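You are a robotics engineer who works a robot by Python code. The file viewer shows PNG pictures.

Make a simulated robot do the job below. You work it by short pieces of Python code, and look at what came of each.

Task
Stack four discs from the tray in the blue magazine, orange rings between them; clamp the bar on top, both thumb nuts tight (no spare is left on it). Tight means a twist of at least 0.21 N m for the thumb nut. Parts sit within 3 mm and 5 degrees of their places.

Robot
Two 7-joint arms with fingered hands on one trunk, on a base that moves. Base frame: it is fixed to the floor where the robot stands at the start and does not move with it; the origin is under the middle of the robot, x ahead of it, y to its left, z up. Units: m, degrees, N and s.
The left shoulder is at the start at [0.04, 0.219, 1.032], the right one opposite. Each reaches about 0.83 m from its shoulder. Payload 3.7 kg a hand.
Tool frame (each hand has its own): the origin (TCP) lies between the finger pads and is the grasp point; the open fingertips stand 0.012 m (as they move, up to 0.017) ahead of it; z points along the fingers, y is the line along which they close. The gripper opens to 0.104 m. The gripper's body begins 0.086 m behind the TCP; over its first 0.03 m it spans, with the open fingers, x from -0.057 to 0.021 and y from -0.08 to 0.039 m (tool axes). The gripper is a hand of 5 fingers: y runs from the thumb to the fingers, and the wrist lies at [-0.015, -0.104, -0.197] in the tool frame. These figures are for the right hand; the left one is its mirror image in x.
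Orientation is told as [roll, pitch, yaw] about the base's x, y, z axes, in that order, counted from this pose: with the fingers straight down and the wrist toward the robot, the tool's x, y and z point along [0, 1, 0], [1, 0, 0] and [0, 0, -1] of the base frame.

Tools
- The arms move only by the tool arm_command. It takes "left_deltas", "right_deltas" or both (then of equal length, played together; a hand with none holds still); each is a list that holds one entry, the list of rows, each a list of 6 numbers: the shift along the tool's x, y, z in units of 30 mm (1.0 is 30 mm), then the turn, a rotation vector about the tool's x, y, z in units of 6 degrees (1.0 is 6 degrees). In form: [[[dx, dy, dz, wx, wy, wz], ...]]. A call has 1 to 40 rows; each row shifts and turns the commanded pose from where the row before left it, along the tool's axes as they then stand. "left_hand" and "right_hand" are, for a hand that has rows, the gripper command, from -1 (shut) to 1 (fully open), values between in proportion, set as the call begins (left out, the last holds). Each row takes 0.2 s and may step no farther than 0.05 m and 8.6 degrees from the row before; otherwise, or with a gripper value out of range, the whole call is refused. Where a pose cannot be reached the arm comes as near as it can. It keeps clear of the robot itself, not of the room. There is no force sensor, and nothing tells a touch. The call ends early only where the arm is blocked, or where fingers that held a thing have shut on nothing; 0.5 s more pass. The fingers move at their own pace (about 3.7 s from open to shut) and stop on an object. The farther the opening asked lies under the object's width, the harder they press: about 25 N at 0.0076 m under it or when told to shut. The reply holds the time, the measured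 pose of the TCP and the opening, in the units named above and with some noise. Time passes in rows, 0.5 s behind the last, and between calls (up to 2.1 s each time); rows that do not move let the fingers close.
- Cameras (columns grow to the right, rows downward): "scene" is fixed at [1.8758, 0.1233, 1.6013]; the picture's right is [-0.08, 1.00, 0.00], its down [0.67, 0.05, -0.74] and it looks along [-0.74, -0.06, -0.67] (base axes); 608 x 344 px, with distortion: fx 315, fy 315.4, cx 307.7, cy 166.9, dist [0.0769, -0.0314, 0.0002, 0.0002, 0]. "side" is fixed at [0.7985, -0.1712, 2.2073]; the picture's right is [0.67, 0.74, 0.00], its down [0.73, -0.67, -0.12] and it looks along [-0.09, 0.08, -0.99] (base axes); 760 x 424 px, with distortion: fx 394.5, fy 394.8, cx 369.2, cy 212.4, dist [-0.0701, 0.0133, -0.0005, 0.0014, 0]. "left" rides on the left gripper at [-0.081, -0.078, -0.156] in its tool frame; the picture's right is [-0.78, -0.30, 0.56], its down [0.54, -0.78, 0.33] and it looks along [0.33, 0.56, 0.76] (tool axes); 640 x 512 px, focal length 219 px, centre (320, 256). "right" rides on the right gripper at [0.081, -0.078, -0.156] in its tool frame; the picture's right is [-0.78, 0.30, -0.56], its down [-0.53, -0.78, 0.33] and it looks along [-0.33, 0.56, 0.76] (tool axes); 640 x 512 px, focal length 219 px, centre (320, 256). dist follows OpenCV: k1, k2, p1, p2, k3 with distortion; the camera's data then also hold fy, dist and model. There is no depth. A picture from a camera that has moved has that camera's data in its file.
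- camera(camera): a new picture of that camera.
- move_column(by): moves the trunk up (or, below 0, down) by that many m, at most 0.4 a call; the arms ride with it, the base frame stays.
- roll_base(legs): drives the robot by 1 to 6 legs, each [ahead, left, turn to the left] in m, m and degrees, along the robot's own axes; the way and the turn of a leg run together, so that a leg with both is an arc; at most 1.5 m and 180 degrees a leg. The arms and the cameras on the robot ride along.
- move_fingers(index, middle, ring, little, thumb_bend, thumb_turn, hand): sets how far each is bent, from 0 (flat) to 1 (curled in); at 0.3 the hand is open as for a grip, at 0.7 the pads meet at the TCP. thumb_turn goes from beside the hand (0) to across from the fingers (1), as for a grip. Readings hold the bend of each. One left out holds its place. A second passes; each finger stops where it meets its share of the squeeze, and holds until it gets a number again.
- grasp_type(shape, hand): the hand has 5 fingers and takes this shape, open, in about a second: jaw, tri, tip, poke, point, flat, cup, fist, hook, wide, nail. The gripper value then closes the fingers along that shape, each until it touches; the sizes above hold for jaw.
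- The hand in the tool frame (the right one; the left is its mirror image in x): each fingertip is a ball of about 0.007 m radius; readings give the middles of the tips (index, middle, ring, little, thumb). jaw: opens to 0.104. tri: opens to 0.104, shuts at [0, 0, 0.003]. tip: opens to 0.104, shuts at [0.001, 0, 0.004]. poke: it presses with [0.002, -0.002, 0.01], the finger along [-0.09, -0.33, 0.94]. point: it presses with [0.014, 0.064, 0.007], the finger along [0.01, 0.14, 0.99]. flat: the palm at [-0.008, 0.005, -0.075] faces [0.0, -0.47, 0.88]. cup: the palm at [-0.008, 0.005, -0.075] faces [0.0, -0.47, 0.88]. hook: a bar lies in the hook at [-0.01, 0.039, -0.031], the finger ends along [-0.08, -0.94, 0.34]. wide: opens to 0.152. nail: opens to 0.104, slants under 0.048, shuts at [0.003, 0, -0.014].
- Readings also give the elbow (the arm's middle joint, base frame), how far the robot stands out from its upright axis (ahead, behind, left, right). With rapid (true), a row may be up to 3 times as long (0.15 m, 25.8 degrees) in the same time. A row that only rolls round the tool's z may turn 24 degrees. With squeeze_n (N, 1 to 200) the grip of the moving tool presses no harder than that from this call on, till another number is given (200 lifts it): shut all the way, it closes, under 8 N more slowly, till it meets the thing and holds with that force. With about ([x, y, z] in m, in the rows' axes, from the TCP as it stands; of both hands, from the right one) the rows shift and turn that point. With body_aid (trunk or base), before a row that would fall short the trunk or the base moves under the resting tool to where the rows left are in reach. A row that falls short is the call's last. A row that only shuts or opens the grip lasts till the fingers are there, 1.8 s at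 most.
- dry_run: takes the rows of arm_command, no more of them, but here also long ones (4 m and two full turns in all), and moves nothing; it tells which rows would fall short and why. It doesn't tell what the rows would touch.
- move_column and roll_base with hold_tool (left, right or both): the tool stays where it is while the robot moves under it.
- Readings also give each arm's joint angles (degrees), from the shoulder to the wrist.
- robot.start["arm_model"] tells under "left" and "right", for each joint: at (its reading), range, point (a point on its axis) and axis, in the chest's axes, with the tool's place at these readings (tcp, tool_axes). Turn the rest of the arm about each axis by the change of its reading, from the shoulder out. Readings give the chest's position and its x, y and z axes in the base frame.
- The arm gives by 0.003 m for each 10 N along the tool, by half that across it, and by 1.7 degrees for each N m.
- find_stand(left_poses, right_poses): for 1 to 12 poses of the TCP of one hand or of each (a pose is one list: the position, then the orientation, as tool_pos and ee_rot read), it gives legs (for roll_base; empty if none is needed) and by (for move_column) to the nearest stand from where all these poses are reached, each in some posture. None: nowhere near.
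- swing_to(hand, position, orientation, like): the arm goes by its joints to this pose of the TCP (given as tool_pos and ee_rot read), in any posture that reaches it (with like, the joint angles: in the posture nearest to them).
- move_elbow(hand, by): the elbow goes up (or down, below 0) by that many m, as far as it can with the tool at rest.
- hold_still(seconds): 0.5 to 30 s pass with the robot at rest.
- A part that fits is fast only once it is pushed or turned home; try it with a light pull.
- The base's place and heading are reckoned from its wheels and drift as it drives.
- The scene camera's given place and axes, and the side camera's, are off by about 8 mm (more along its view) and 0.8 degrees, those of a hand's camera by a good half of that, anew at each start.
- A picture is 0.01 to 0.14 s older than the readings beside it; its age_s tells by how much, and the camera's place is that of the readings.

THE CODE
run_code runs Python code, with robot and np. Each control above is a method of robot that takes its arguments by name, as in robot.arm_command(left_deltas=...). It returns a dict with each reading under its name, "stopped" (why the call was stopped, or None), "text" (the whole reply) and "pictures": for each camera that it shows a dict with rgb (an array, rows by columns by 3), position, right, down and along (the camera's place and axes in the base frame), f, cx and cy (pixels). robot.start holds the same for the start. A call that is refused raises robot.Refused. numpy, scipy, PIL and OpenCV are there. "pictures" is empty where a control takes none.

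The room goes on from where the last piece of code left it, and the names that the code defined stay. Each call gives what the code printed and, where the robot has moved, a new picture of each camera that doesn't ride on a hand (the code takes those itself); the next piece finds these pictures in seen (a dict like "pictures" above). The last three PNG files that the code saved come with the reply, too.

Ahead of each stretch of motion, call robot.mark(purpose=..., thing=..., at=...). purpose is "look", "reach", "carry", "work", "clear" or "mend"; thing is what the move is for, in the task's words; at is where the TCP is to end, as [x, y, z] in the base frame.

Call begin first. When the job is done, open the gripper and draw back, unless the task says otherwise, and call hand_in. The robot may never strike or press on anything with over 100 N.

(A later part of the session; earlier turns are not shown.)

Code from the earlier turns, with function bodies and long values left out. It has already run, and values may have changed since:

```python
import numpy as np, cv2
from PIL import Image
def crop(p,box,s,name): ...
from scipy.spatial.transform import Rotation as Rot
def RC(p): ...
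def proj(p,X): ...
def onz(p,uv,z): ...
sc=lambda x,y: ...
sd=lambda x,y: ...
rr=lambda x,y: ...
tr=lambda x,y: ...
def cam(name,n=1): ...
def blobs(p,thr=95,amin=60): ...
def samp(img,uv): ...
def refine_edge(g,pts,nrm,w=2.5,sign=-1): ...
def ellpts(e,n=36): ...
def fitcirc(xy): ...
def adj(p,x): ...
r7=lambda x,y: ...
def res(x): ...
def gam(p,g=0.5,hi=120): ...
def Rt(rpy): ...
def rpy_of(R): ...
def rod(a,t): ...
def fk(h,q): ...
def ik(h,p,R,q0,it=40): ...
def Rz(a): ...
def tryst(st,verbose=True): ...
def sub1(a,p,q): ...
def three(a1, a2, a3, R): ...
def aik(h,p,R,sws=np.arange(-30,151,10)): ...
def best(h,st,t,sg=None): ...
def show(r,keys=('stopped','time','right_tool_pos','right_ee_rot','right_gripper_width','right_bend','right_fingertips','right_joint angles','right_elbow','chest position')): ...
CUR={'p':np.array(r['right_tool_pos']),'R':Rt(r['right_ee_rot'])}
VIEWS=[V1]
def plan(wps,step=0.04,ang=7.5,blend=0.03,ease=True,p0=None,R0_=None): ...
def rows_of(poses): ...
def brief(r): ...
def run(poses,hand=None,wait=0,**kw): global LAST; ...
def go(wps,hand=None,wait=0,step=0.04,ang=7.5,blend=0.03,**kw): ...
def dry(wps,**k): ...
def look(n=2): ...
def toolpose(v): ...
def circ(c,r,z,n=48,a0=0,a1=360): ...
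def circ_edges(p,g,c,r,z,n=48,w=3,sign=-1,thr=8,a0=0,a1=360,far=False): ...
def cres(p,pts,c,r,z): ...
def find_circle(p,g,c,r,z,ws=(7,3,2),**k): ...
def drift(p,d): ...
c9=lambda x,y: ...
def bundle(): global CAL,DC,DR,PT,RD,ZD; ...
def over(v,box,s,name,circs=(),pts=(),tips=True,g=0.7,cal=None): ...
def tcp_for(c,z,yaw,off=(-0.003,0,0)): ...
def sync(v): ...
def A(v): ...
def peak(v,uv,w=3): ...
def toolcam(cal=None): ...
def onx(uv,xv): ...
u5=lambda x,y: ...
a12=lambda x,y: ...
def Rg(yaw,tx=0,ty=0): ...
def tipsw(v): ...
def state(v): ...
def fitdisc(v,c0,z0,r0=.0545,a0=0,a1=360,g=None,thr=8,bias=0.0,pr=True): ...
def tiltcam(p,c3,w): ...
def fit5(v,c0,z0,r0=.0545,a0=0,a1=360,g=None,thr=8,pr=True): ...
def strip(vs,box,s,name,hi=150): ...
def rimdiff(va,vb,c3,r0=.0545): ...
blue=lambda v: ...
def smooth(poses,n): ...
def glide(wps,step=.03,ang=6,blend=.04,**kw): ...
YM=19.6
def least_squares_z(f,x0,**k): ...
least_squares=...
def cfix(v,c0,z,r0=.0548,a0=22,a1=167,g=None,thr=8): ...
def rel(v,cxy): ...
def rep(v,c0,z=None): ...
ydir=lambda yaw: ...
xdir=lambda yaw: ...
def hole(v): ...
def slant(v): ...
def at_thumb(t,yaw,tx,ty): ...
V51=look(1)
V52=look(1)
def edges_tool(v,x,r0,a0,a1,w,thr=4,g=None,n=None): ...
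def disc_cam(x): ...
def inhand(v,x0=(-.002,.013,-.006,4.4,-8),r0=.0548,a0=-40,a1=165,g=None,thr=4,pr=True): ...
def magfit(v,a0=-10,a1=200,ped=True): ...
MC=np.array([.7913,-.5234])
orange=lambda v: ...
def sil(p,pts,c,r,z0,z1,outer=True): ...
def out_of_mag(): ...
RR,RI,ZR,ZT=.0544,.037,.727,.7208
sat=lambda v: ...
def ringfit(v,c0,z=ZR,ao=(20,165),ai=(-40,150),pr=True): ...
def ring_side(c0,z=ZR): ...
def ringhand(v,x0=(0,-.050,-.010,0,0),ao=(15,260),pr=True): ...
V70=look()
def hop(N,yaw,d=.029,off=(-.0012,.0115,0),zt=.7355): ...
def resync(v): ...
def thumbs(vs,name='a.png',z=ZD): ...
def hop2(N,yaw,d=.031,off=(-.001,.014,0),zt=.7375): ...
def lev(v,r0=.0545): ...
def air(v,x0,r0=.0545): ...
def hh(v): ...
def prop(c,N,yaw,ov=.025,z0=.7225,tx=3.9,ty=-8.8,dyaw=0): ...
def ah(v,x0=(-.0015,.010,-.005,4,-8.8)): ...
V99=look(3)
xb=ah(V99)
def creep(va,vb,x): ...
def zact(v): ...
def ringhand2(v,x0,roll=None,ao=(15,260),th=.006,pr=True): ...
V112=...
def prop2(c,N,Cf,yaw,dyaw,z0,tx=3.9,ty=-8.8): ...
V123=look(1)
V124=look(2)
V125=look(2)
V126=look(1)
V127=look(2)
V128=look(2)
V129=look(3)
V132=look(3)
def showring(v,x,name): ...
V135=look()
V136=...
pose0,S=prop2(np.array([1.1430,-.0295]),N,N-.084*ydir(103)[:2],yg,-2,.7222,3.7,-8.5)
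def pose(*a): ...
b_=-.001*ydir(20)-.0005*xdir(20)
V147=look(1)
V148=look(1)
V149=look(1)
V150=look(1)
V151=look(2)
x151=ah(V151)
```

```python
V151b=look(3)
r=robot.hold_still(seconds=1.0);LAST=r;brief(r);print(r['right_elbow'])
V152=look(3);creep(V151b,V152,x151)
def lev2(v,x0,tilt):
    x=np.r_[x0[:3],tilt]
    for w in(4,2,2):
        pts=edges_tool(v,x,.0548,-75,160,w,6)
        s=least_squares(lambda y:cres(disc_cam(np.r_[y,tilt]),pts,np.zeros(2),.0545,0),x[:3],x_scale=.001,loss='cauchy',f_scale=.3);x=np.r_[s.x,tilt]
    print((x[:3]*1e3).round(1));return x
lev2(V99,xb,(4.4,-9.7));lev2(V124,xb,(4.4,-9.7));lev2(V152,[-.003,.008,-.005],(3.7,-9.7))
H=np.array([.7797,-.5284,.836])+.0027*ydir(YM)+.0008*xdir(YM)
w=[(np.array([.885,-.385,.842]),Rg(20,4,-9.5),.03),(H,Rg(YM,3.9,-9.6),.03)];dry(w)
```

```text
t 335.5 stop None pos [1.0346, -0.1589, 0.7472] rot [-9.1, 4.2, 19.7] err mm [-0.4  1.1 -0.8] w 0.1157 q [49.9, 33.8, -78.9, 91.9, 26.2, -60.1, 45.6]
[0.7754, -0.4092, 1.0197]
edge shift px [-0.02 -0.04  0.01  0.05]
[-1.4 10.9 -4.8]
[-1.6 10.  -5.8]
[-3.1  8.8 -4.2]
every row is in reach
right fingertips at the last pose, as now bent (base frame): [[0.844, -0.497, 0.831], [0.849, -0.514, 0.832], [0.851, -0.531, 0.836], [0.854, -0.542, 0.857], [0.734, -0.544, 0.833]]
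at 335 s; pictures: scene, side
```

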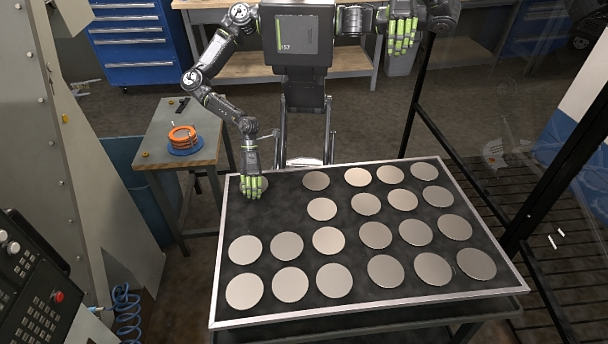

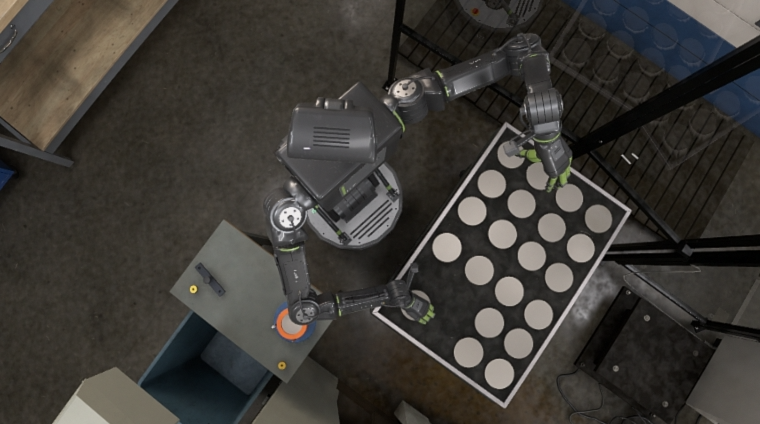

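```python
H=np.array([.7795,-.5284,.837])+.0018*ydir(YM)+.0013*xdir(YM)
w=[(np.array([.885,-.385,.842]),Rg(20,4,-9.5),.027),(H,Rg(YM,3.8,-9.7),.027)]
r=glide(w,blend=.06);print(r['right_elbow'])
V153=look(2);state(V153);magfit(V153,ped=False)
strip([V125,V153],(190,200,420,450),3.6,'a.png',255)
```

```text
t 340.8 stop None pos [0.7822, -0.5262, 0.8365] rot [-9.6, 3.8, 19.4] err mm [ 1.4  0.4 -0.5] w 0.1161 q [31.8, 111.3, -84.5, 117.6, 39.8, -4.0, 30.4]
["right joints allow a turn about the tool's z of: [0.0, 0.0]"]
[0.513, -0.5473, 1.2736]
pose [ 0.7815 -0.5263  0.8357] err(tool) mm [0.2 0.9 1.2] rot err [ 0.04  0.04 -0.01]
 tips [[0.007, 0.0669, -0.0036], [-0.0115, 0.0666, -0.0003], [-0.0282, 0.0619, -0.0024], [-0.043, 0.0613, -0.021], [0.0013, -0.0512, 0.0042]] [0.26, 0.26, 0.28, 0.25, 0.32, 0.97] z [0.8336 0.8335 0.8387 0.8595 0.8348]
mag [ 0.7902 -0.5245] 0.0781 71 0.32 rel [-1.2  8.8]
at 341 s; pictures: scene, side, a.png
```

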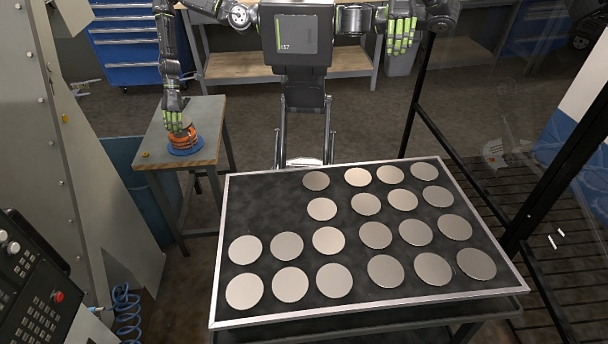

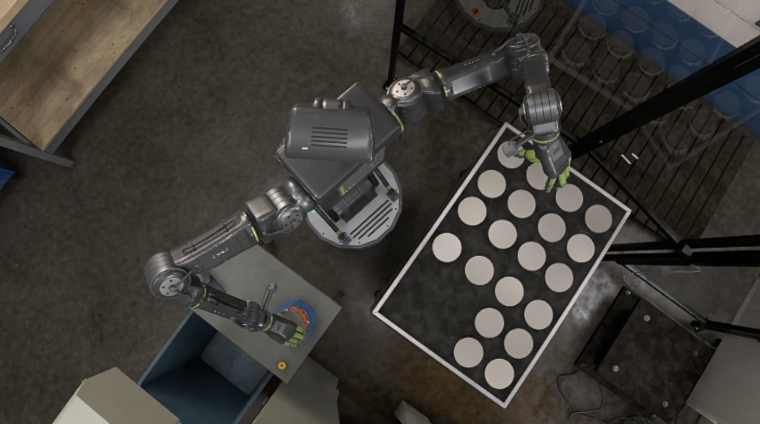

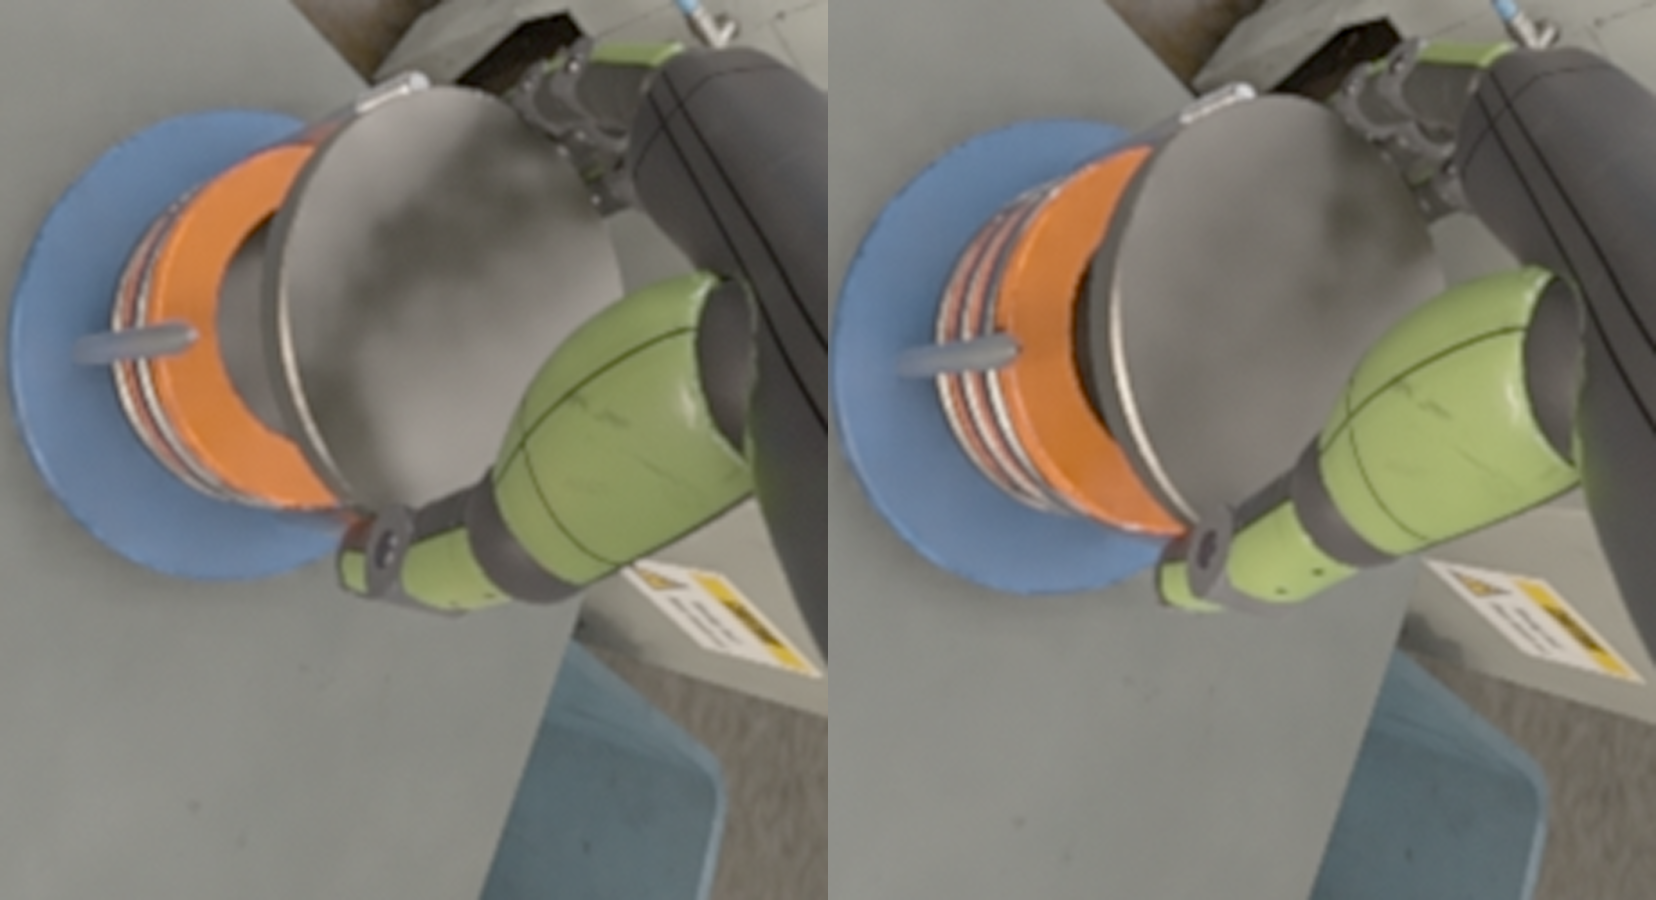

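```python
p=CUR['p']-.0009*ydir(YM);R=CUR['R']
t=robot.dry_run(right_deltas=[rows_of([(np.r_[p[:2],z],R) for z in np.arange(.833,.785,-.005)])])['text'];print(t);assert t.startswith('every')
r=run([(np.r_[p[:2],z],R) for z in(.834,.830,.826,.822,.818)])
V154=look(1);state(V154);magfit(V154,ped=False)
strip([V126,V154],(190,200,420,450),3.6,'a.png',255)
assert zact(V154)<.8195 and abs(rpy_of(toolpose(V154)[1])[1]-3.8)<.5
r=glide([(np.r_[p[:2],.790],R,.008)])
V155=look(2);state(V155);print(zact(V155));magfit(V155,ped=False)
strip([V127,V155],(190,200,420,450),3.6,'a.png',255)
```

```text
every row is in reach
right fingertips at the last pose, as now bent (base frame): [[0.841, -0.498, 0.784], [0.847, -0.515, 0.785], [0.848, -0.532, 0.789], [0.852, -0.543, 0.81], [0.732, -0.544, 0.785]]
t 342.3 stop stopped in row 5 (right hand): the held thing left the tool; the commanded pose is now the measured one pos [0.7802, -0.5262, 0.8173] rot [-9.8, 3.5, 19.3] err mm [ 0.3  0.7 -0.7] w 0.0563 q [39.9, 108.4, -92.6, 115.6, 36.5, -5.0, 31.0]
["right joints allow a turn about the tool's z of: [0.0, 0.0]", 'stopped in row 5 (right hand): the held thing left the tool; the commanded pose is now the measured one']
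Traceback (most recent call last):
  File "code155", line 3, in <module>
    r=run([(np.r_[p[:2],z],R) for z in(.834,.830,.826,.822,.818)])
  File "code13", line 43, in run
    if r['stopped']: raise RuntimeError(r['stopped'])
                     ^^^^^^^^^^^^^^^^^^^^^^^^^^^^^^^^
RuntimeError: stopped in row 5 (right hand): the held thing left the tool; the commanded pose is now the measured one
at 342 s; pictures: scene, side
```

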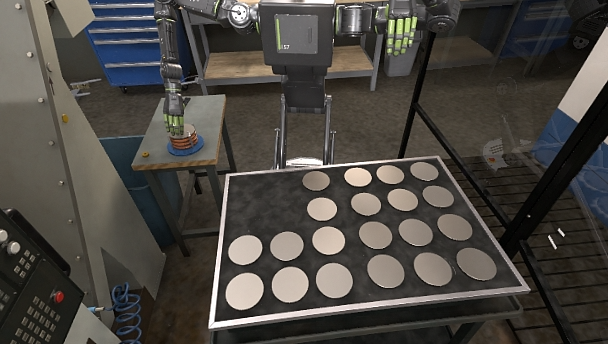

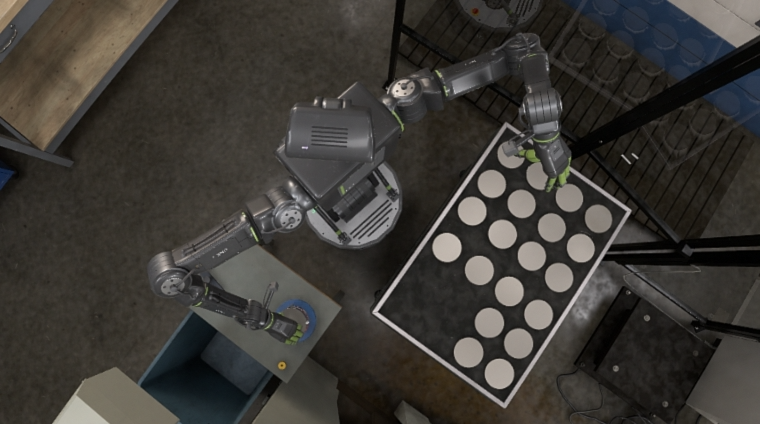

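```python
V154=look(3);resync(V154);state(V154)
strip([V153,V154],(190,200,420,450),3.6,'a.png',255)
s=cam('scene',4);crop(gam(s,.7,255),(150,110,220,170),12,'b.png')
```

```text
pose [ 0.7815 -0.5255  0.8182] err(tool) mm [ 0.1  0.7 -0.5] rot err [ 0.1   0.   -0.04]
 tips [[0.0045, 0.0427, 0.0059], [-0.0105, 0.0488, 0.0035], [-0.0276, 0.0519, 0.0007], [-0.0429, 0.0564, -0.0191], [0.0002, -0.0113, 0.0028]] [0.41, 0.38, 0.35, 0.31, 0.67, 1.0] z [0.8088 0.8133 0.8188 0.8406 0.8161]
at 345 s; pictures: a.png, b.png
```

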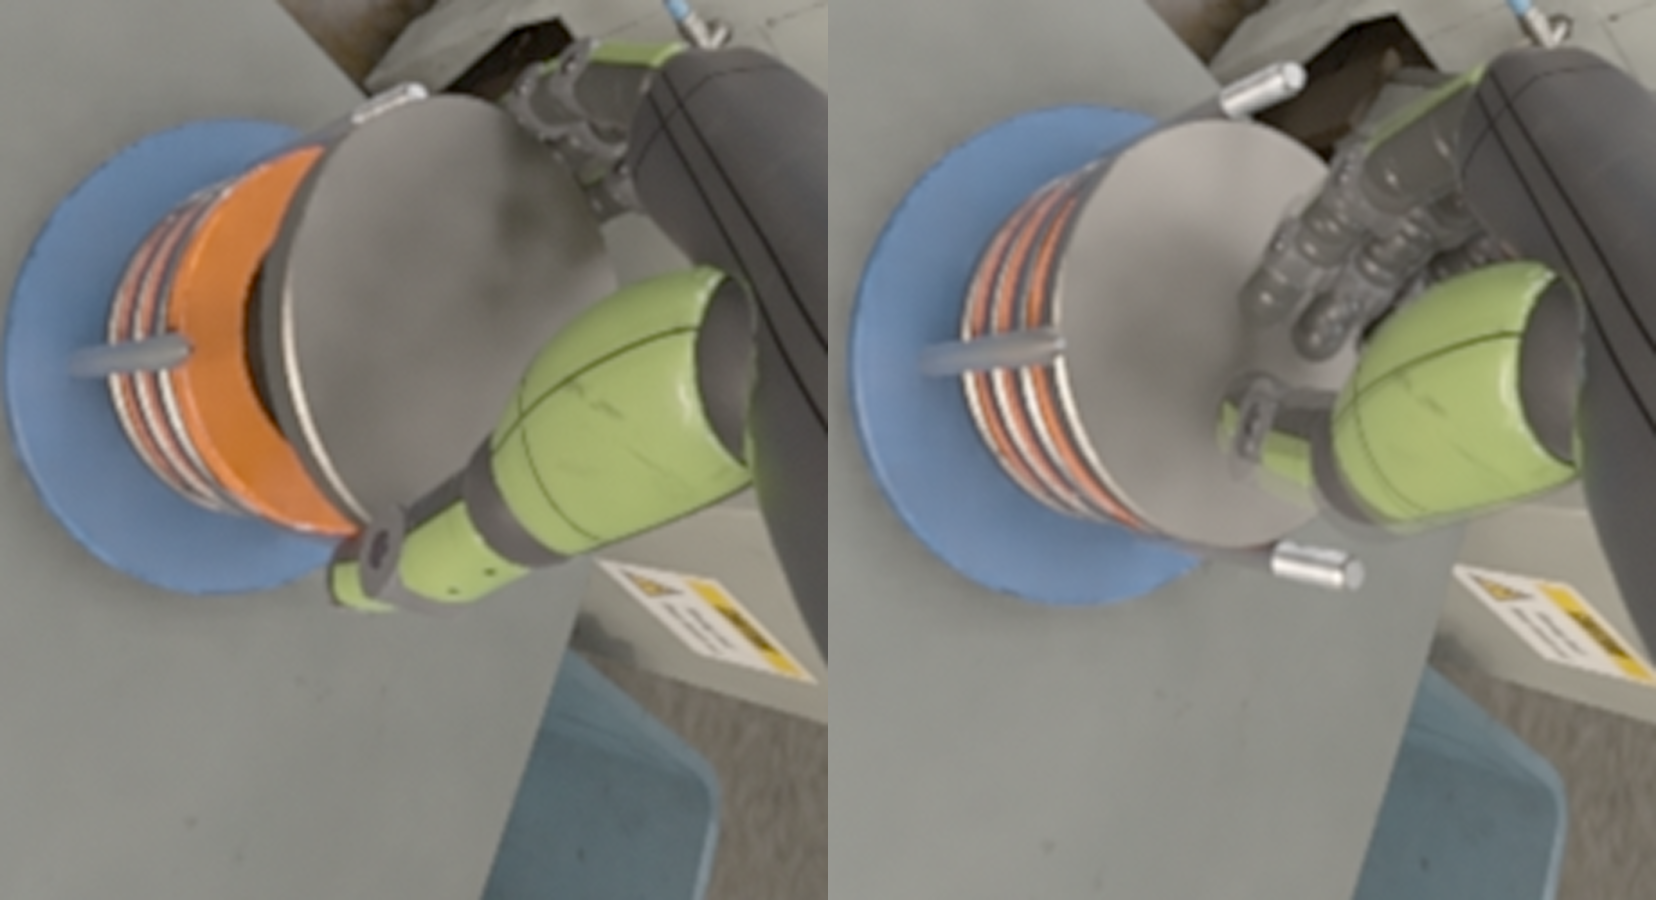

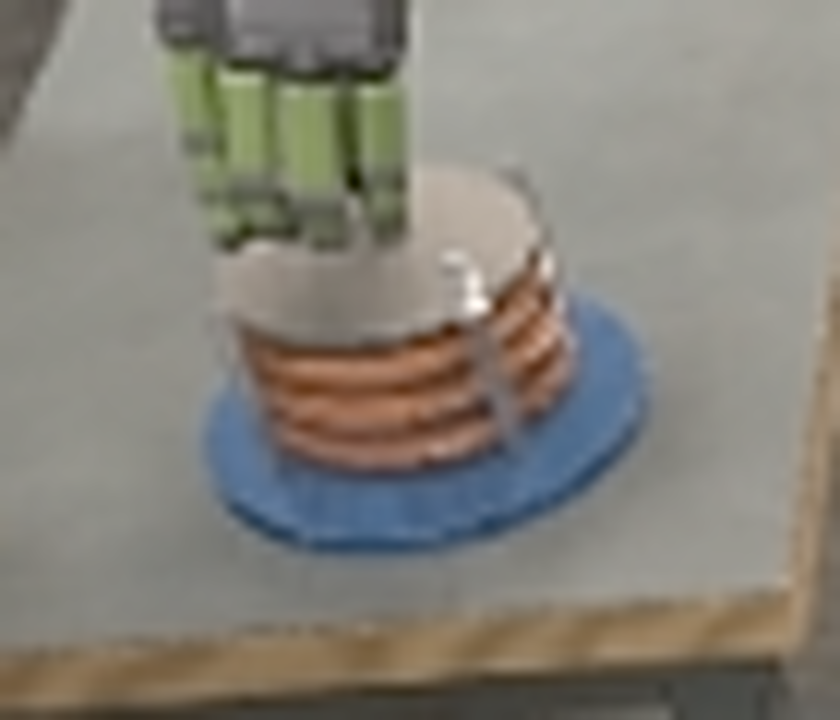

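```python
def grid(v,box,s,g=.55,hi=200,step=10):
    x0,y0,x1,y1=box;im=cv2.resize(np.ascontiguousarray(gam(v,g,hi)[y0:y1,x0:x1]).astype(np.uint8),None,fx=s,fy=s,interpolation=cv2.INTER_CUBIC)
    for x in range(x0-x0%step+step,x1,step): X=int((x-x0+.5)*s);cv2.line(im,(X,0),(X,8),(255,0,0),1);cv2.putText(im,str(x),(X-14,22),0,.45,(255,0,0),1)
    for y in range(y0-y0%step+step,y1,step): Y=int((y-y0+.5)*s);cv2.line(im,(0,Y),(8,Y),(255,0,0),1);cv2.putText(im,str(y),(10,Y+4),0,.45,(255,0,0),1)
    return im
Image.fromarray(np.hstack([grid(v,(340,342,460,512),6) for v in(V129,V132)])).save('a.png')
SS=cam('side',4)
old=[(i,v['rd']['time']) for i,v in enumerate(VIEWS) if (lambda u:(0<u[0]<640 and 0<u[1]<512))(proj(A(v),[.465,-.663,.75])[0]) and np.linalg.norm(toolpose(v)[0]-[.465,-.663,.75])<.3];print(old)
```

```text
[(60, 134.5), (61, 136.3), (62, 138.4), (63, 139.5), (131, 283.9), (132, 285.0), (133, 287.1), (134, 288.6)]
at 345 s; pictures: a.png
```

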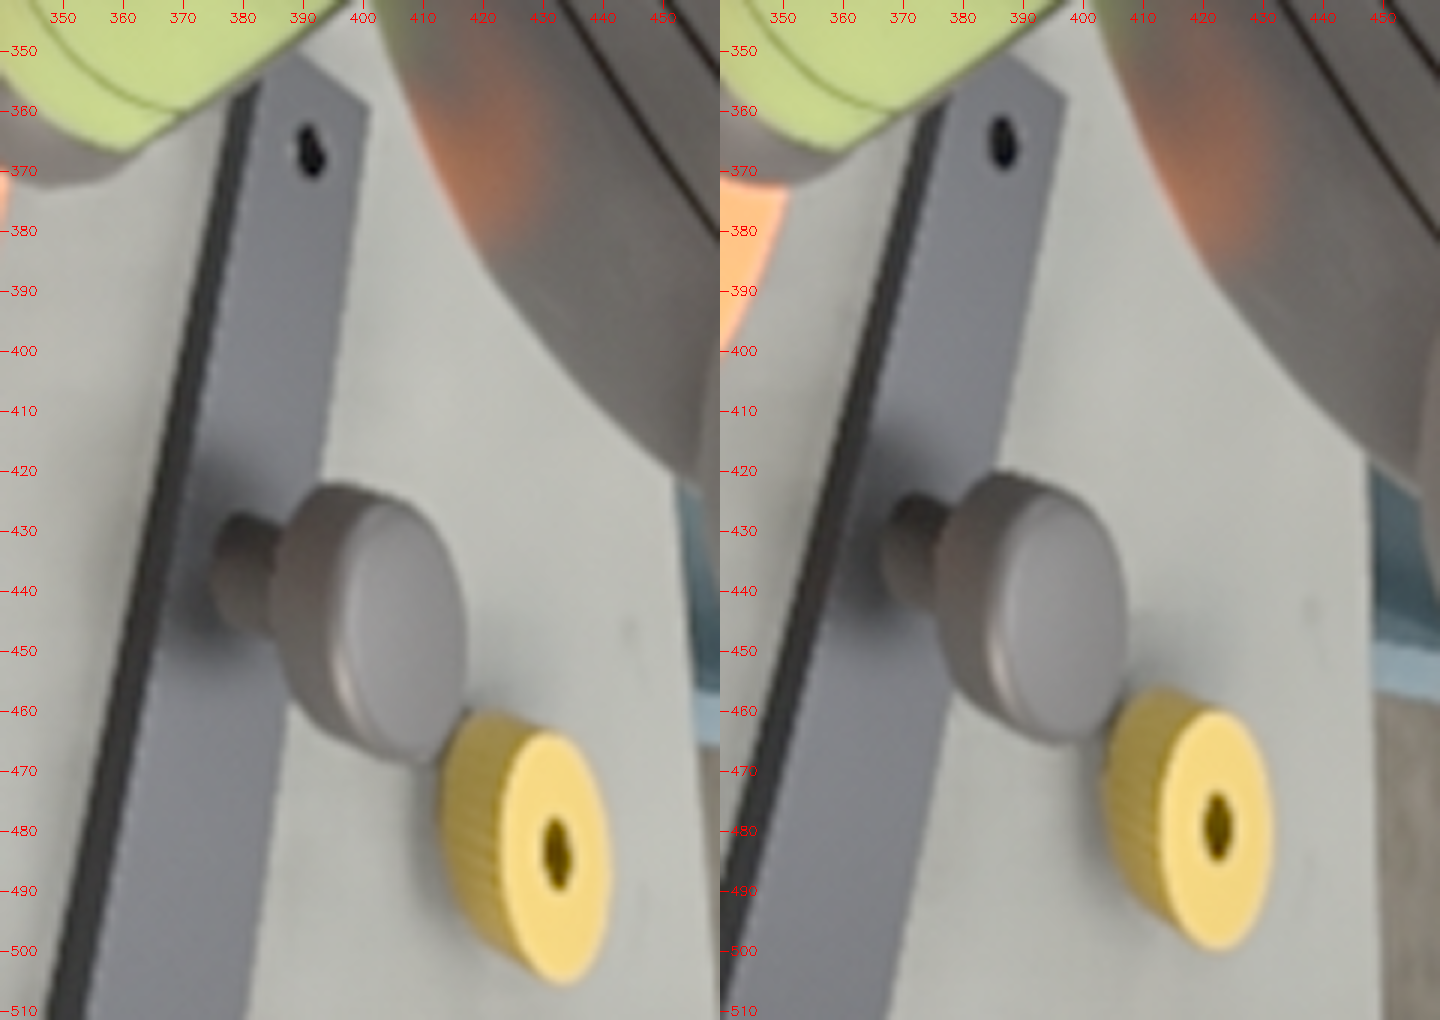

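```python
p=A(V129);O=lambda u,z:onz(p,np.array([u],float),z).reshape(-1,3)[0]
b0,b1=O((377,357),ZT),O((347,511),ZT);d=(b0-b1)[:2]/np.linalg.norm((b0-b1)[:2]);n=np.array([-d[1],d[0]]);print('edge',b0,b1,np.degrees(np.arctan2(d[1],d[0])))
for z in np.arange(.726,.7321,.001):
    print(round(z,4),[((O(u,z)-b0)[:2]@n*1e3).round(1) for u in[(383,355),(353.5,511),(401,359.5),(380,511),(391.3,366.6)]],O((391.3,366.6),z),np.linalg.norm(O((390.5,362),z)-O((392,371.3),z)).round(4),O((401,359.5),z))
for z in np.arange(.752,.768,.002): print('knob',round(z,4),O((406.6,446),z),((O((406.6,446),z)-b0)[:2]@n*1e3).round(1),np.linalg.norm(O((404,424.8),z)-O((409,468.5),z)).round(4))
def cylsil(p,x,n=90):
    U=np.vstack([proj(p,circ(x[:2],x[2],z,n)) for z in x[3:5]]).astype(np.float32);return cv2.convexHull(U)[:,0]
def nutfit(v,c0,z0=ZT,pr=True,cal=None):
    p=A(v);rgb=v['rgb'];yel=(rgb[...,0]+rgb[...,1])/2-rgb[...,2];g=rgb[...,:2].mean(2)
    x=np.r_[c0,.014,z0+.013]
    for w in(6,3,2):
        H=cylsil(p,np.r_[x[:3],z0,x[3]]).astype(float);Hs=np.vstack([H,H[:1]]);s=np.r_[0,np.cumsum(np.linalg.norm(np.diff(Hs,axis=0),axis=1))];t=np.linspace(0,s[-1],80,endpoint=False)
        u=np.c_[np.interp(t,s,Hs[:,0]),np.interp(t,s,Hs[:,1])];tg=np.roll(u,-1,0)-np.roll(u,1,0);nr=np.c_[tg[:,1],-tg[:,0]];nr/=np.linalg.norm(nr,axis=1)[:,None];nr*=np.sign(((u-u.mean(0))*nr).sum(1))[:,None]
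        pts,sc=refine_edge(yel,u,nr,w,-1);pts=pts[sc>6]
        def res(x):
            H=np.vstack([proj(p,circ(x[:2],x[2],z,120)) for z in(z0,x[3])]);from scipy.spatial import ConvexHull
            E=ConvexHull(H).equations;return (pts@E[:,:2].T+E[:,2]).max(1)
        s_=least_squares(res,x,x_scale=.001,loss='cauchy',f_scale=.5,diff_step=1e-5);x=s_.x
    if pr: print('nut',x.round(4),len(pts),np.median(np.abs(s_.fun)).round(2))
    return x
n1=O((432.3,483.8),.734)[:2]
for v in(V129,V132): nutfit(v,n1)
for v in(V70,V112,V136,V135): nutfit(v,(.879,-.6625))
Image.fromarray(grid(V112,(380,390,430,440),16,g=.8,hi=255)).save('a.png')
```

```text
edge [ 0.5236 -0.6472  0.7208] [ 0.4099 -0.6502  0.7208] 1.5126046473221695
0.726 [np.float64(-2.4), np.float64(-1.0), np.float64(-30.2), np.float64(-28.7), np.float64(-17.0)] [ 0.5219 -0.6642  0.726 ] 0.0087 [ 0.5355 -0.6771  0.726 ]
0.727 [np.float64(-1.4), np.float64(0.0), np.float64(-28.9), np.float64(-27.5), np.float64(-15.9)] [ 0.5214 -0.6631  0.727 ] 0.0087 [ 0.5349 -0.6758  0.727 ]
0.728 [np.float64(-0.3), np.float64(1.1), np.float64(-27.7), np.float64(-26.2), np.float64(-14.7)] [ 0.5209 -0.662   0.728 ] 0.0086 [ 0.5343 -0.6746  0.728 ]
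0.729 [np.float64(0.7), np.float64(2.1), np.float64(-26.5), np.float64(-25.0), np.float64(-13.6)] [ 0.5204 -0.6609  0.729 ] 0.0086 [ 0.5338 -0.6734  0.729 ]
0.73 [np.float64(1.8), np.float64(3.2), np.float64(-25.3), np.float64(-23.8), np.float64(-12.4)] [ 0.5199 -0.6597  0.73  ] 0.0085 [ 0.5332 -0.6722  0.73  ]
0.731 [np.float64(2.8), np.float64(4.2), np.float64(-24.1), np.float64(-22.6), np.float64(-11.3)] [ 0.5195 -0.6586  0.731 ] 0.0085 [ 0.5327 -0.671   0.731 ]
0.732 [np.float64(3.9), np.float64(5.3), np.float64(-22.9), np.float64(-21.4), np.float64(-10.2)] [ 0.519  -0.6575  0.732 ] 0.0084 [ 0.5321 -0.6698  0.732 ]
knob 0.752 [ 0.4619 -0.6665  0.752 ] -17.7 0.0273
knob 0.754 [ 0.4617 -0.6638  0.754 ] -15.0 0.0269
knob 0.756 [ 0.4614 -0.6611  0.756 ] -12.3 0.0265
knob 0.758 [ 0.4611 -0.6584  0.758 ] -9.6 0.0261
knob 0.76 [ 0.4608 -0.6557  0.76  ] -6.9 0.0257
knob 0.762 [ 0.4605 -0.653   0.762 ] -4.2 0.0254
knob 0.764 [ 0.4602 -0.6503  0.764 ] -1.5 0.025
knob 0.766 [ 0.4599 -0.6476  0.766 ] 1.2 0.0246
knob 0.768 [ 0.4596 -0.6449  0.768 ] 4.0 0.0242
nut [ 0.4491 -0.7358  0.0137  0.7313] 80 0.1
nut [ 0.4492 -0.7369  0.0137  0.7315] 80 0.14
nut [ 0.8789 -0.6663  0.0133  0.7302] 80 0.09
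nut [ 0.8812 -0.6683  0.0136  0.7305] 80 0.13
nut [ 0.8792 -0.6674  0.0133  0.7307] 80 0.11
nut [ 0.8808 -0.6659  0.0133  0.7303] 80 0.1
at 345 s; pictures: a.png
```

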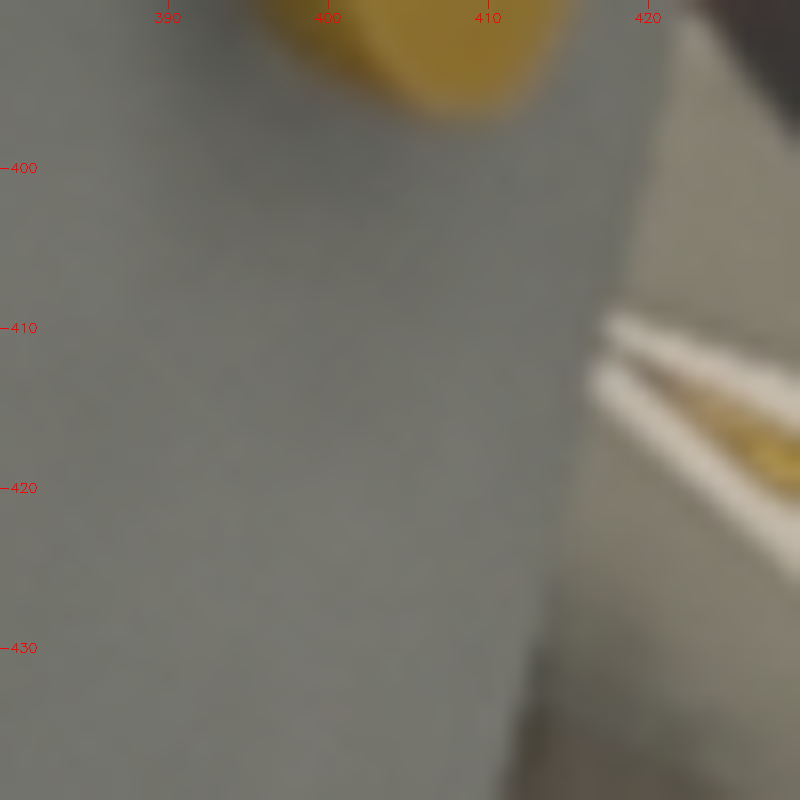

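```python
KB=np.array([.4618,-.6625]);yb=-23.5;OFT=(-.002,0,0)
g=tcp_for(KB,.7525,yb,OFT)
robot.mark(purpose='clear',thing='disc',at=[.772,-.53,.855])
w1=[(np.array([.775,-.529,.855]),Rg(17,1,-3),.02)]
w2=[(np.r_[g[:2]+[.07,.03],.85],Rg(yb+8),.035),(np.r_[g[:2],.785],Rg(yb),.03)]
t=robot.dry_run(right_deltas=[rows_of(plan(w1+w2+[(g,Rg(yb))]))])['text'];print(t);assert t.startswith('every')
r=go(w1,hand=0,squeeze_n=200)
robot.mark(purpose='reach',thing='bar',at=list(map(float,g)))
r=robot.grasp_type(shape='tri',hand='right');LAST=r;brief(r)
V155=look(3);state(V155)
r=glide(w2,blend=.05,hand=2*.05/.104-1);print(r['right_elbow'])
V156=look(3);state(V156)
Image.fromarray(grid(V155,(180,210,400,420),4.5,g=.7,hi=255,step=20)).save('a.png')
Image.fromarray(grid(V156,(200,200,440,440),4,g=.55,hi=220,step=20)).save('b.png')
```

```text
every row is in reach
right fingertips at the last pose, as now bent (base frame): [[0.474, -0.659, 0.747], [0.467, -0.675, 0.747], [0.465, -0.691, 0.751], [0.478, -0.714, 0.761], [0.452, -0.656, 0.748]]
t 346.4 stop None pos [0.7754, -0.5289, 0.8538] rot [-2.8, 1.0, 17.0] err mm [ 0.4  0.1 -1.2] w 0.0747 q [15.9, 115.7, -75.1, 114.7, 43.2, 9.9, 37.1]
["right joints allow a turn about the tool's z of: [10.0, -280.0]"]
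t 347.3 stop None pos [0.7754, -0.5289, 0.8538] rot [-2.8, 1.0, 17.0] err mm [ 0.4  0.1 -1.2] w 0.1035 q [16.0, 115.7, -75.2, 114.7, 43.2, 9.9, 37.1]
pose [ 0.7758 -0.529   0.8548] err(tool) mm [-0.3  0.8  0.2] rot err [ 0.01  0.08 -0.08]
 tips [[0.0083, 0.0574, 0.0024], [-0.0097, 0.059, 0.005], [-0.0246, -0.0068, -0.0503], [-0.0358, -0.0089, -0.0562], [-0.0003, -0.0591, 0.002]] [0.31, 0.3, 0.92, 0.92, 0.3, 0.97] z [0.8509 0.8492 0.9064 0.9129 0.8538]
t 351.5 stop None pos [0.4605, -0.661, 0.7846] rot [0.2, 0.0, -23.5] err mm [-2.1 -0.3 -0.4] w 0.0495 q [73.7, 133.7, -146.4, 83.2, 28.9, 31.2, 50.5]
["right joints allow a turn about the tool's z of: [30.0, -270.0]"]
[0.3574, -0.4835, 1.2359]
pose [ 0.4627 -0.6621  0.7845] err(tool) mm [-1.3  0.7  0.5] rot err [0.04 0.11 0.07]
 tips [[0.0088, 0.032, 0.0041], [-0.0093, 0.0321, 0.0035], [-0.0249, -0.0073, -0.0552], [-0.0359, -0.0075, -0.0618], [0.0006, -0.0334, 0.0032]] [0.51, 0.51, 0.95, 0.96, 0.5, 1.0] z [0.7804 0.7809 0.8396 0.8462 0.7813]
at 352 s; pictures: scene, side, a.png, b.png
```

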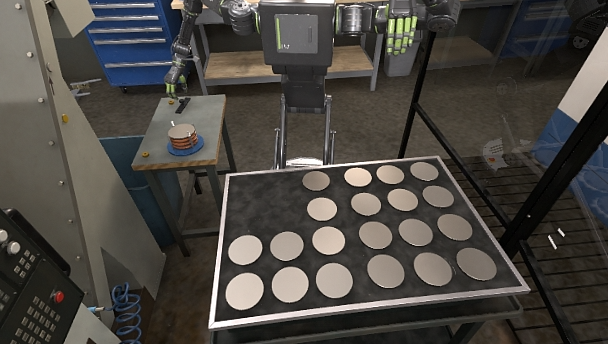

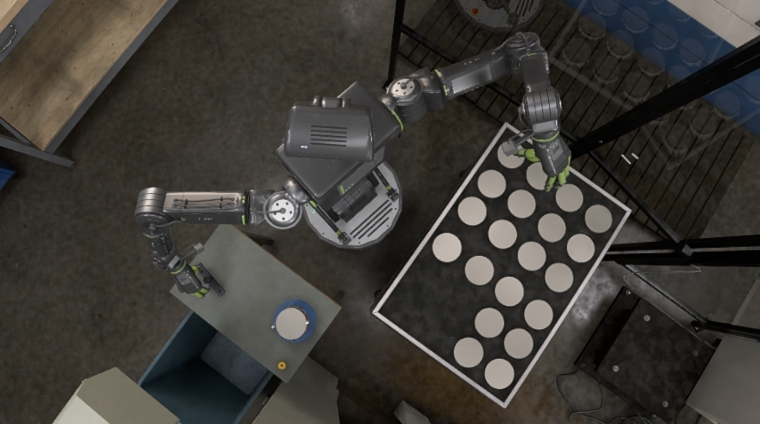

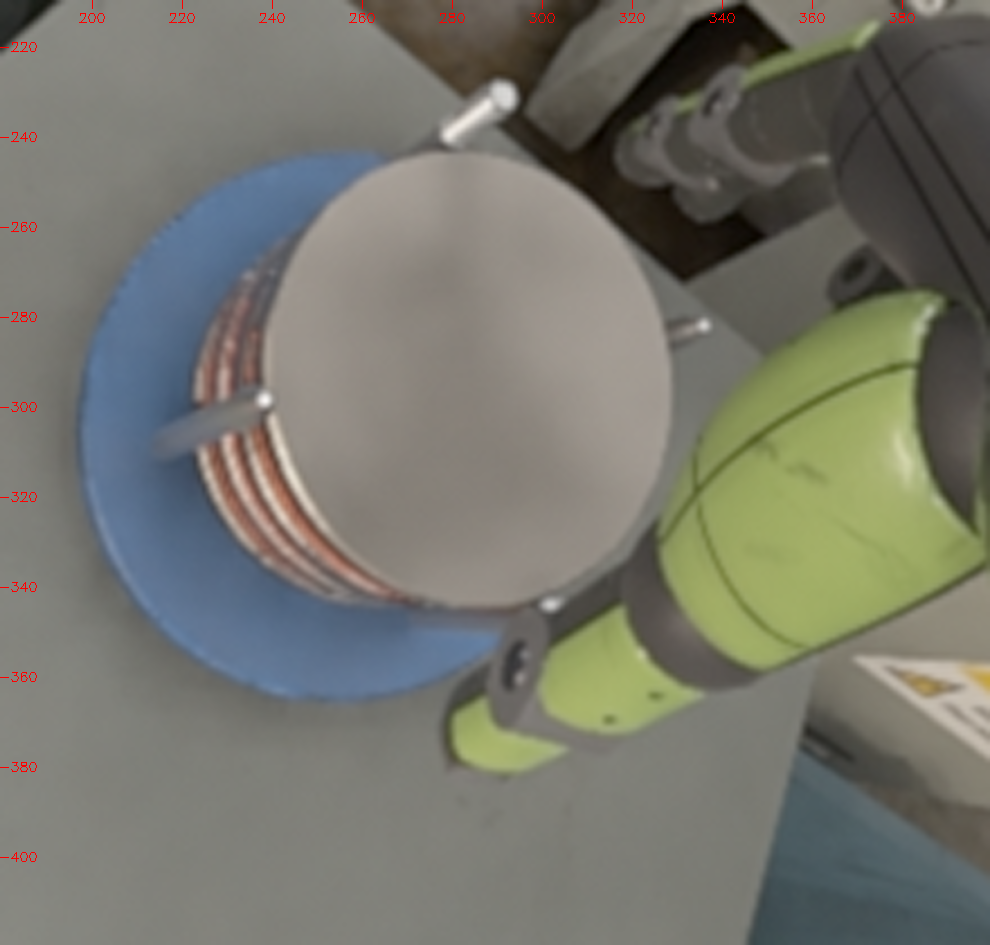

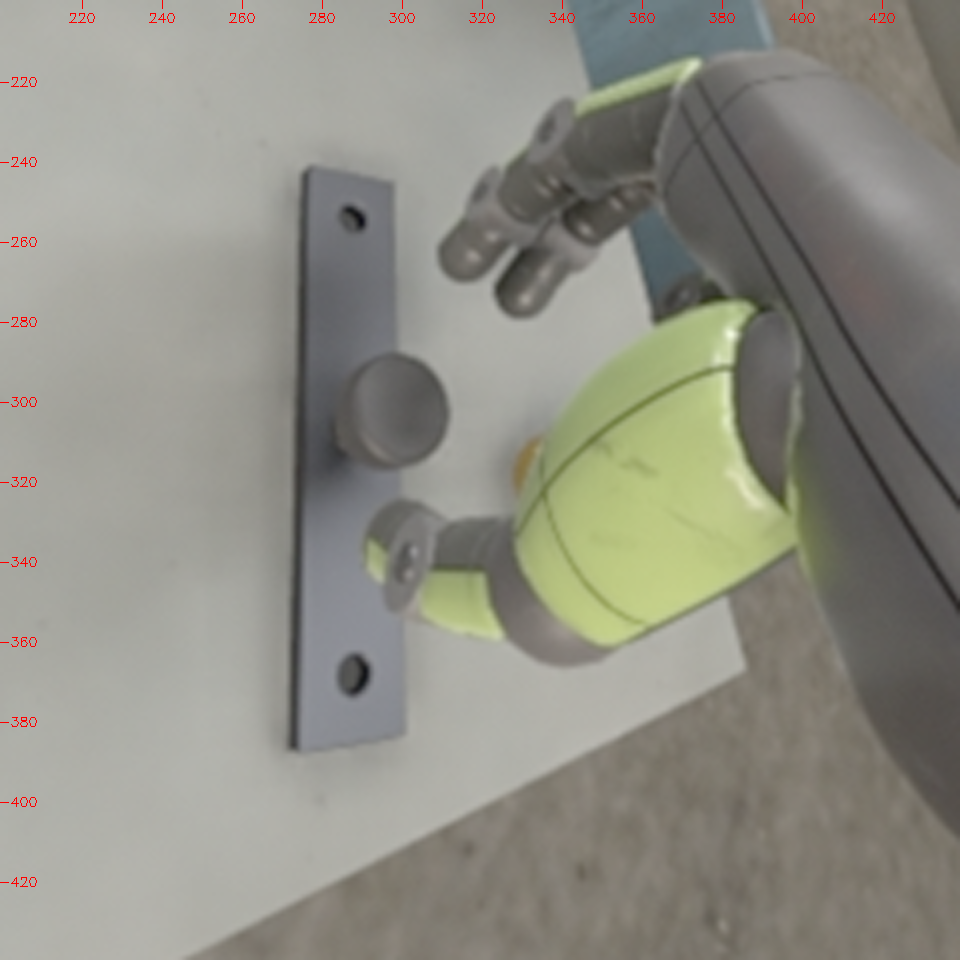

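```python
def topdisc(v,z0,a0=-100,a1=60):
    p=A(v);g=v['rgb'][...,0]-.6*v['rgb'][...,2];yaw=rpy_of(toolpose(v)[1])[2]
    for z in(z0-.002,z0,z0+.002):
        f=find_circle(p,g,MC,.0545,z,n=120,thr=2,ws=(4,2,2),a0=yaw-100,a1=yaw+190);print(z,f[0],round(f[1],4),len(f[2]),round(f[3],2))
    magfit(v,ped=False)
topdisc(V155,.795);topdisc(V128,.778)
p=A(V156)
def barcam(p,x):
    R=Rot.from_euler('ZYX',x[3:6],degrees=True).as_matrix();Rc,C=RC(p);q=dict(p);q['position']=R.T@(C-x[:3]);q['right'],q['down'],q['along']=Rc@R;return q
def baredges(v,p,x,D,w):
    q=barcam(p,x);g=np.log(v['rgb'].mean(2)+8)*40;L,W,HS,HR=D;out=[]
    segs=[((-L/2+.003,W/2),(-.022,W/2),(0,1),-1),((.022,W/2),(L/2-.003,W/2),(0,1),-1),((-L/2+.003,-W/2),(-.052,-W/2),(0,-1),1),((.040,-W/2),(L/2-.003,-W/2),(0,-1),1),((L/2,-W/2+.003),(L/2,W/2-.004),(1,0),1),((-L/2,-W/2+.003),(-L/2,W/2-.004),(-1,0),1)]
    for a,b,n,sg in segs:
        X=np.c_[np.linspace(a,b,14),np.zeros(14)];u=proj(q,X);tg=u[-1]-u[0];tg/=np.linalg.norm(tg);nr=np.array([tg[1],-tg[0]]);nr*=np.sign(nr@(proj(q,X[0]+np.r_[n,0]*.001)[0]-u[0]))
        pts,s=refine_edge(g,u,np.tile(nr,(14,1)),w,sg);out.append((n,pts[s>1.5]))
    hs=[circ_edges(q,g,np.array([k*HS/2,0]),HR,0,n=24,w=min(w,2.5),sign=1,thr=2.5) for k in(1,-1)]
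    return out,hs
def barres(p,x,D,E):
    q=barcam(p,x);L,W,HS,HR=D;r=[]
    for n,pts in E[0]:
        if not len(pts): continue
        n=np.array(n,float);c=n*[L/2,W/2];t=np.array([-n[1],n[0]])*.01;u=proj(q,[np.r_[c-t,0],np.r_[c+t,0]]);tg=(u[1]-u[0])/np.linalg.norm(u[1]-u[0]);r.append((pts-u[0])@[tg[1],-tg[0]])
    for k,pts in zip((1,-1),E[1]):
        if len(pts): r.append(cres(q,pts,np.array([k*HS/2,0]),HR,0))
    return np.concatenate(r)
h1,h2=O((287.7,254),.728),O((287.7,368.3),.728);print(h1,h2,np.linalg.norm(h1-h2))
xb_=np.r_[(h1+h2)/2,np.degrees(np.arctan2(*(h1-h2)[1::-1])),0,0];BD=np.array([.15,.027,.119,.0045])
for w in(3,2,1.5):
    E=baredges(V156,p,xb_,BD,w);s=least_squares(lambda y:barres(p,np.r_[y[:2],.728,y[2],0,0],y[3:],E),np.r_[xb_[:2],xb_[3],BD],x_scale=[.001,.001,1,.001,.001,.001,.001],loss='cauchy',f_scale=.3);xb_=np.r_[s.x[:2],.728,s.x[2],0,0];BD=s.x[3:]
print(xb_,BD,np.median(np.abs(s.fun)))
for z in(.752,.754,.756):
    f=find_circle(p,V156['rgb'].mean(2),xb_[:2],.0133,z,sign=1,thr=4,ws=(3,2),a0=yb-150,a1=yb+10,n=40);print(z,f[0],f[1])
print('rel',rel(V156,xb_[:2]))
def showbar(v,p,x,box,s,g=.55):
    im=grid(v,box,s,g=g,hi=220,step=20);q=barcam(p,x);L,W,HS,HR=BD
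    X=np.vstack([circ(np.array([k*HS/2,0]),HR,0,16) for k in(1,-1)]+[np.linspace([a*L/2,b*W/2,0],[c*L/2,d*W/2,0],n) for a,b,c,d,n in((1,1,-1,1,30),(1,-1,-1,-1,30),(1,1,1,-1,7),(-1,1,-1,-1,7))])
    for u in proj(q,X): cv2.circle(im,tuple(int(round(a)) for a in(u-box[:2]+.5)*s-.5),1,(255,0,0),-1)
    return im
Image.fromarray(showbar(V156,p,xb_,(250,230,340,395),6)).save('a.png')
```

```text
0.793 [ 0.7932 -0.5251] 0.056 109 0.34
0.795 [ 0.7921 -0.5246] 0.0554 109 0.34
0.797 [ 0.7911 -0.5241] 0.0549 109 0.34
mag [ 0.791 -0.524] 0.0783 69 0.25 rel [ 0.4 16. ]
0.776 [ 0.7937 -0.5265] 0.0554 107 0.17
0.778 [ 0.7927 -0.5259] 0.0549 107 0.17
0.78 [ 0.7917 -0.5253] 0.0544 107 0.17
mag [ 0.7916 -0.5251] 0.0783 72 0.26 rel [ 1.  10.9]
[ 0.522  -0.6628  0.728 ] [ 0.4042 -0.664   0.728 ] 0.11782549642885995
[ 0.4628 -0.6636  0.728   0.7286  0.      0.    ] [0.147  0.0277 0.1173 0.0041] 0.15223141634222714
0.752 [ 0.4634 -0.6647] 0.013624972728116818
0.754 [ 0.463  -0.6636] 0.013474042990891026
0.756 [ 0.4625 -0.6624] 0.013323872650906149
rel [-0.0013  0.0007]
at 352 s; pictures: a.png
```

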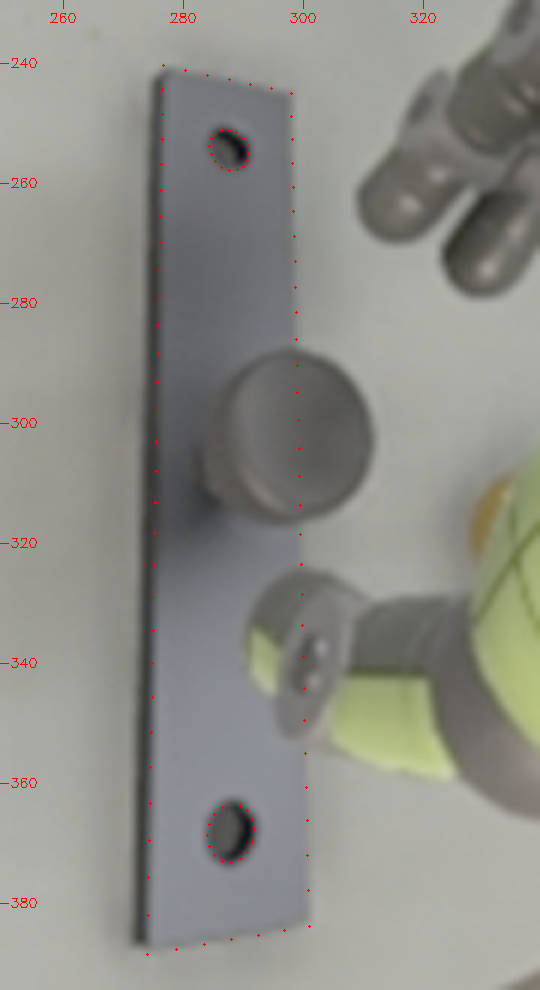

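```python
def barfit(v,p,x0,D=None,free=(0,1,2,3,4,5),ws=(5,3,2,1.5)):
    D=BD if D is None else D;x=np.array(x0,float);free=list(free)
    def f(y): z=x.copy();z[free]=y;return z
    for w in ws:
        E=baredges(v,p,x,D,w);s=least_squares(lambda y:barres(p,f(y),D,E),x[free],x_scale=np.array([.001]*3+[1]*3)[free],loss='cauchy',f_scale=.4);x=f(s.x)
    print('bar',x[:3].round(4),x[3:].round(2),len(s.fun),np.median(np.abs(s.fun)).round(2));return x
p_=CUR['p']-.0018*xdir(yb)+.0012*ydir(yb)
r=run([(np.r_[p_[:2],z],Rg(yb)) for z in(.779,.769,.759,.753,.7505)],hand=2*.042/.104-1)
V157=look(3);state(V157)
xb2=barfit(V157,A(V157),xb_,free=(0,1,2,3));print(rel(V157,xb2[:2]))
Image.fromarray(showbar(V157,A(V157),xb2,(250,210,390,410),4.5)).save('a.png')
```

```text
t 353.0 stop None pos [0.4638, -0.6623, 0.7485] rot [0.1, 0.0, -23.5] err mm [ 0.8  0.5 -2. ] w 0.0398 q [87.2, 138.3, -146.7, 78.0, 6.3, 28.6, 64.5]
["right joints allow a turn about the tool's z of: [210.0, -270.0]"]
pose [ 0.4641 -0.6624  0.7498] err(tool) mm [0.8 0.9 0.7] rot err [0.05 0.15 0.07]
 tips [[0.008, 0.0282, 0.004], [-0.0095, 0.0284, 0.0042], [-0.0249, -0.0073, -0.0552], [-0.0359, -0.0075, -0.0618], [0.0005, -0.0287, 0.0027]] [0.54, 0.54, 0.95, 0.96, 0.55, 1.0] z [0.7458 0.7456 0.805  0.8115 0.7472]
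bar [ 0.4633 -0.6621  0.7278] [0.83 0.   0.  ] 126 0.11
[-0.0001 -0.0009]
at 353 s; pictures: scene, side, a.png
```

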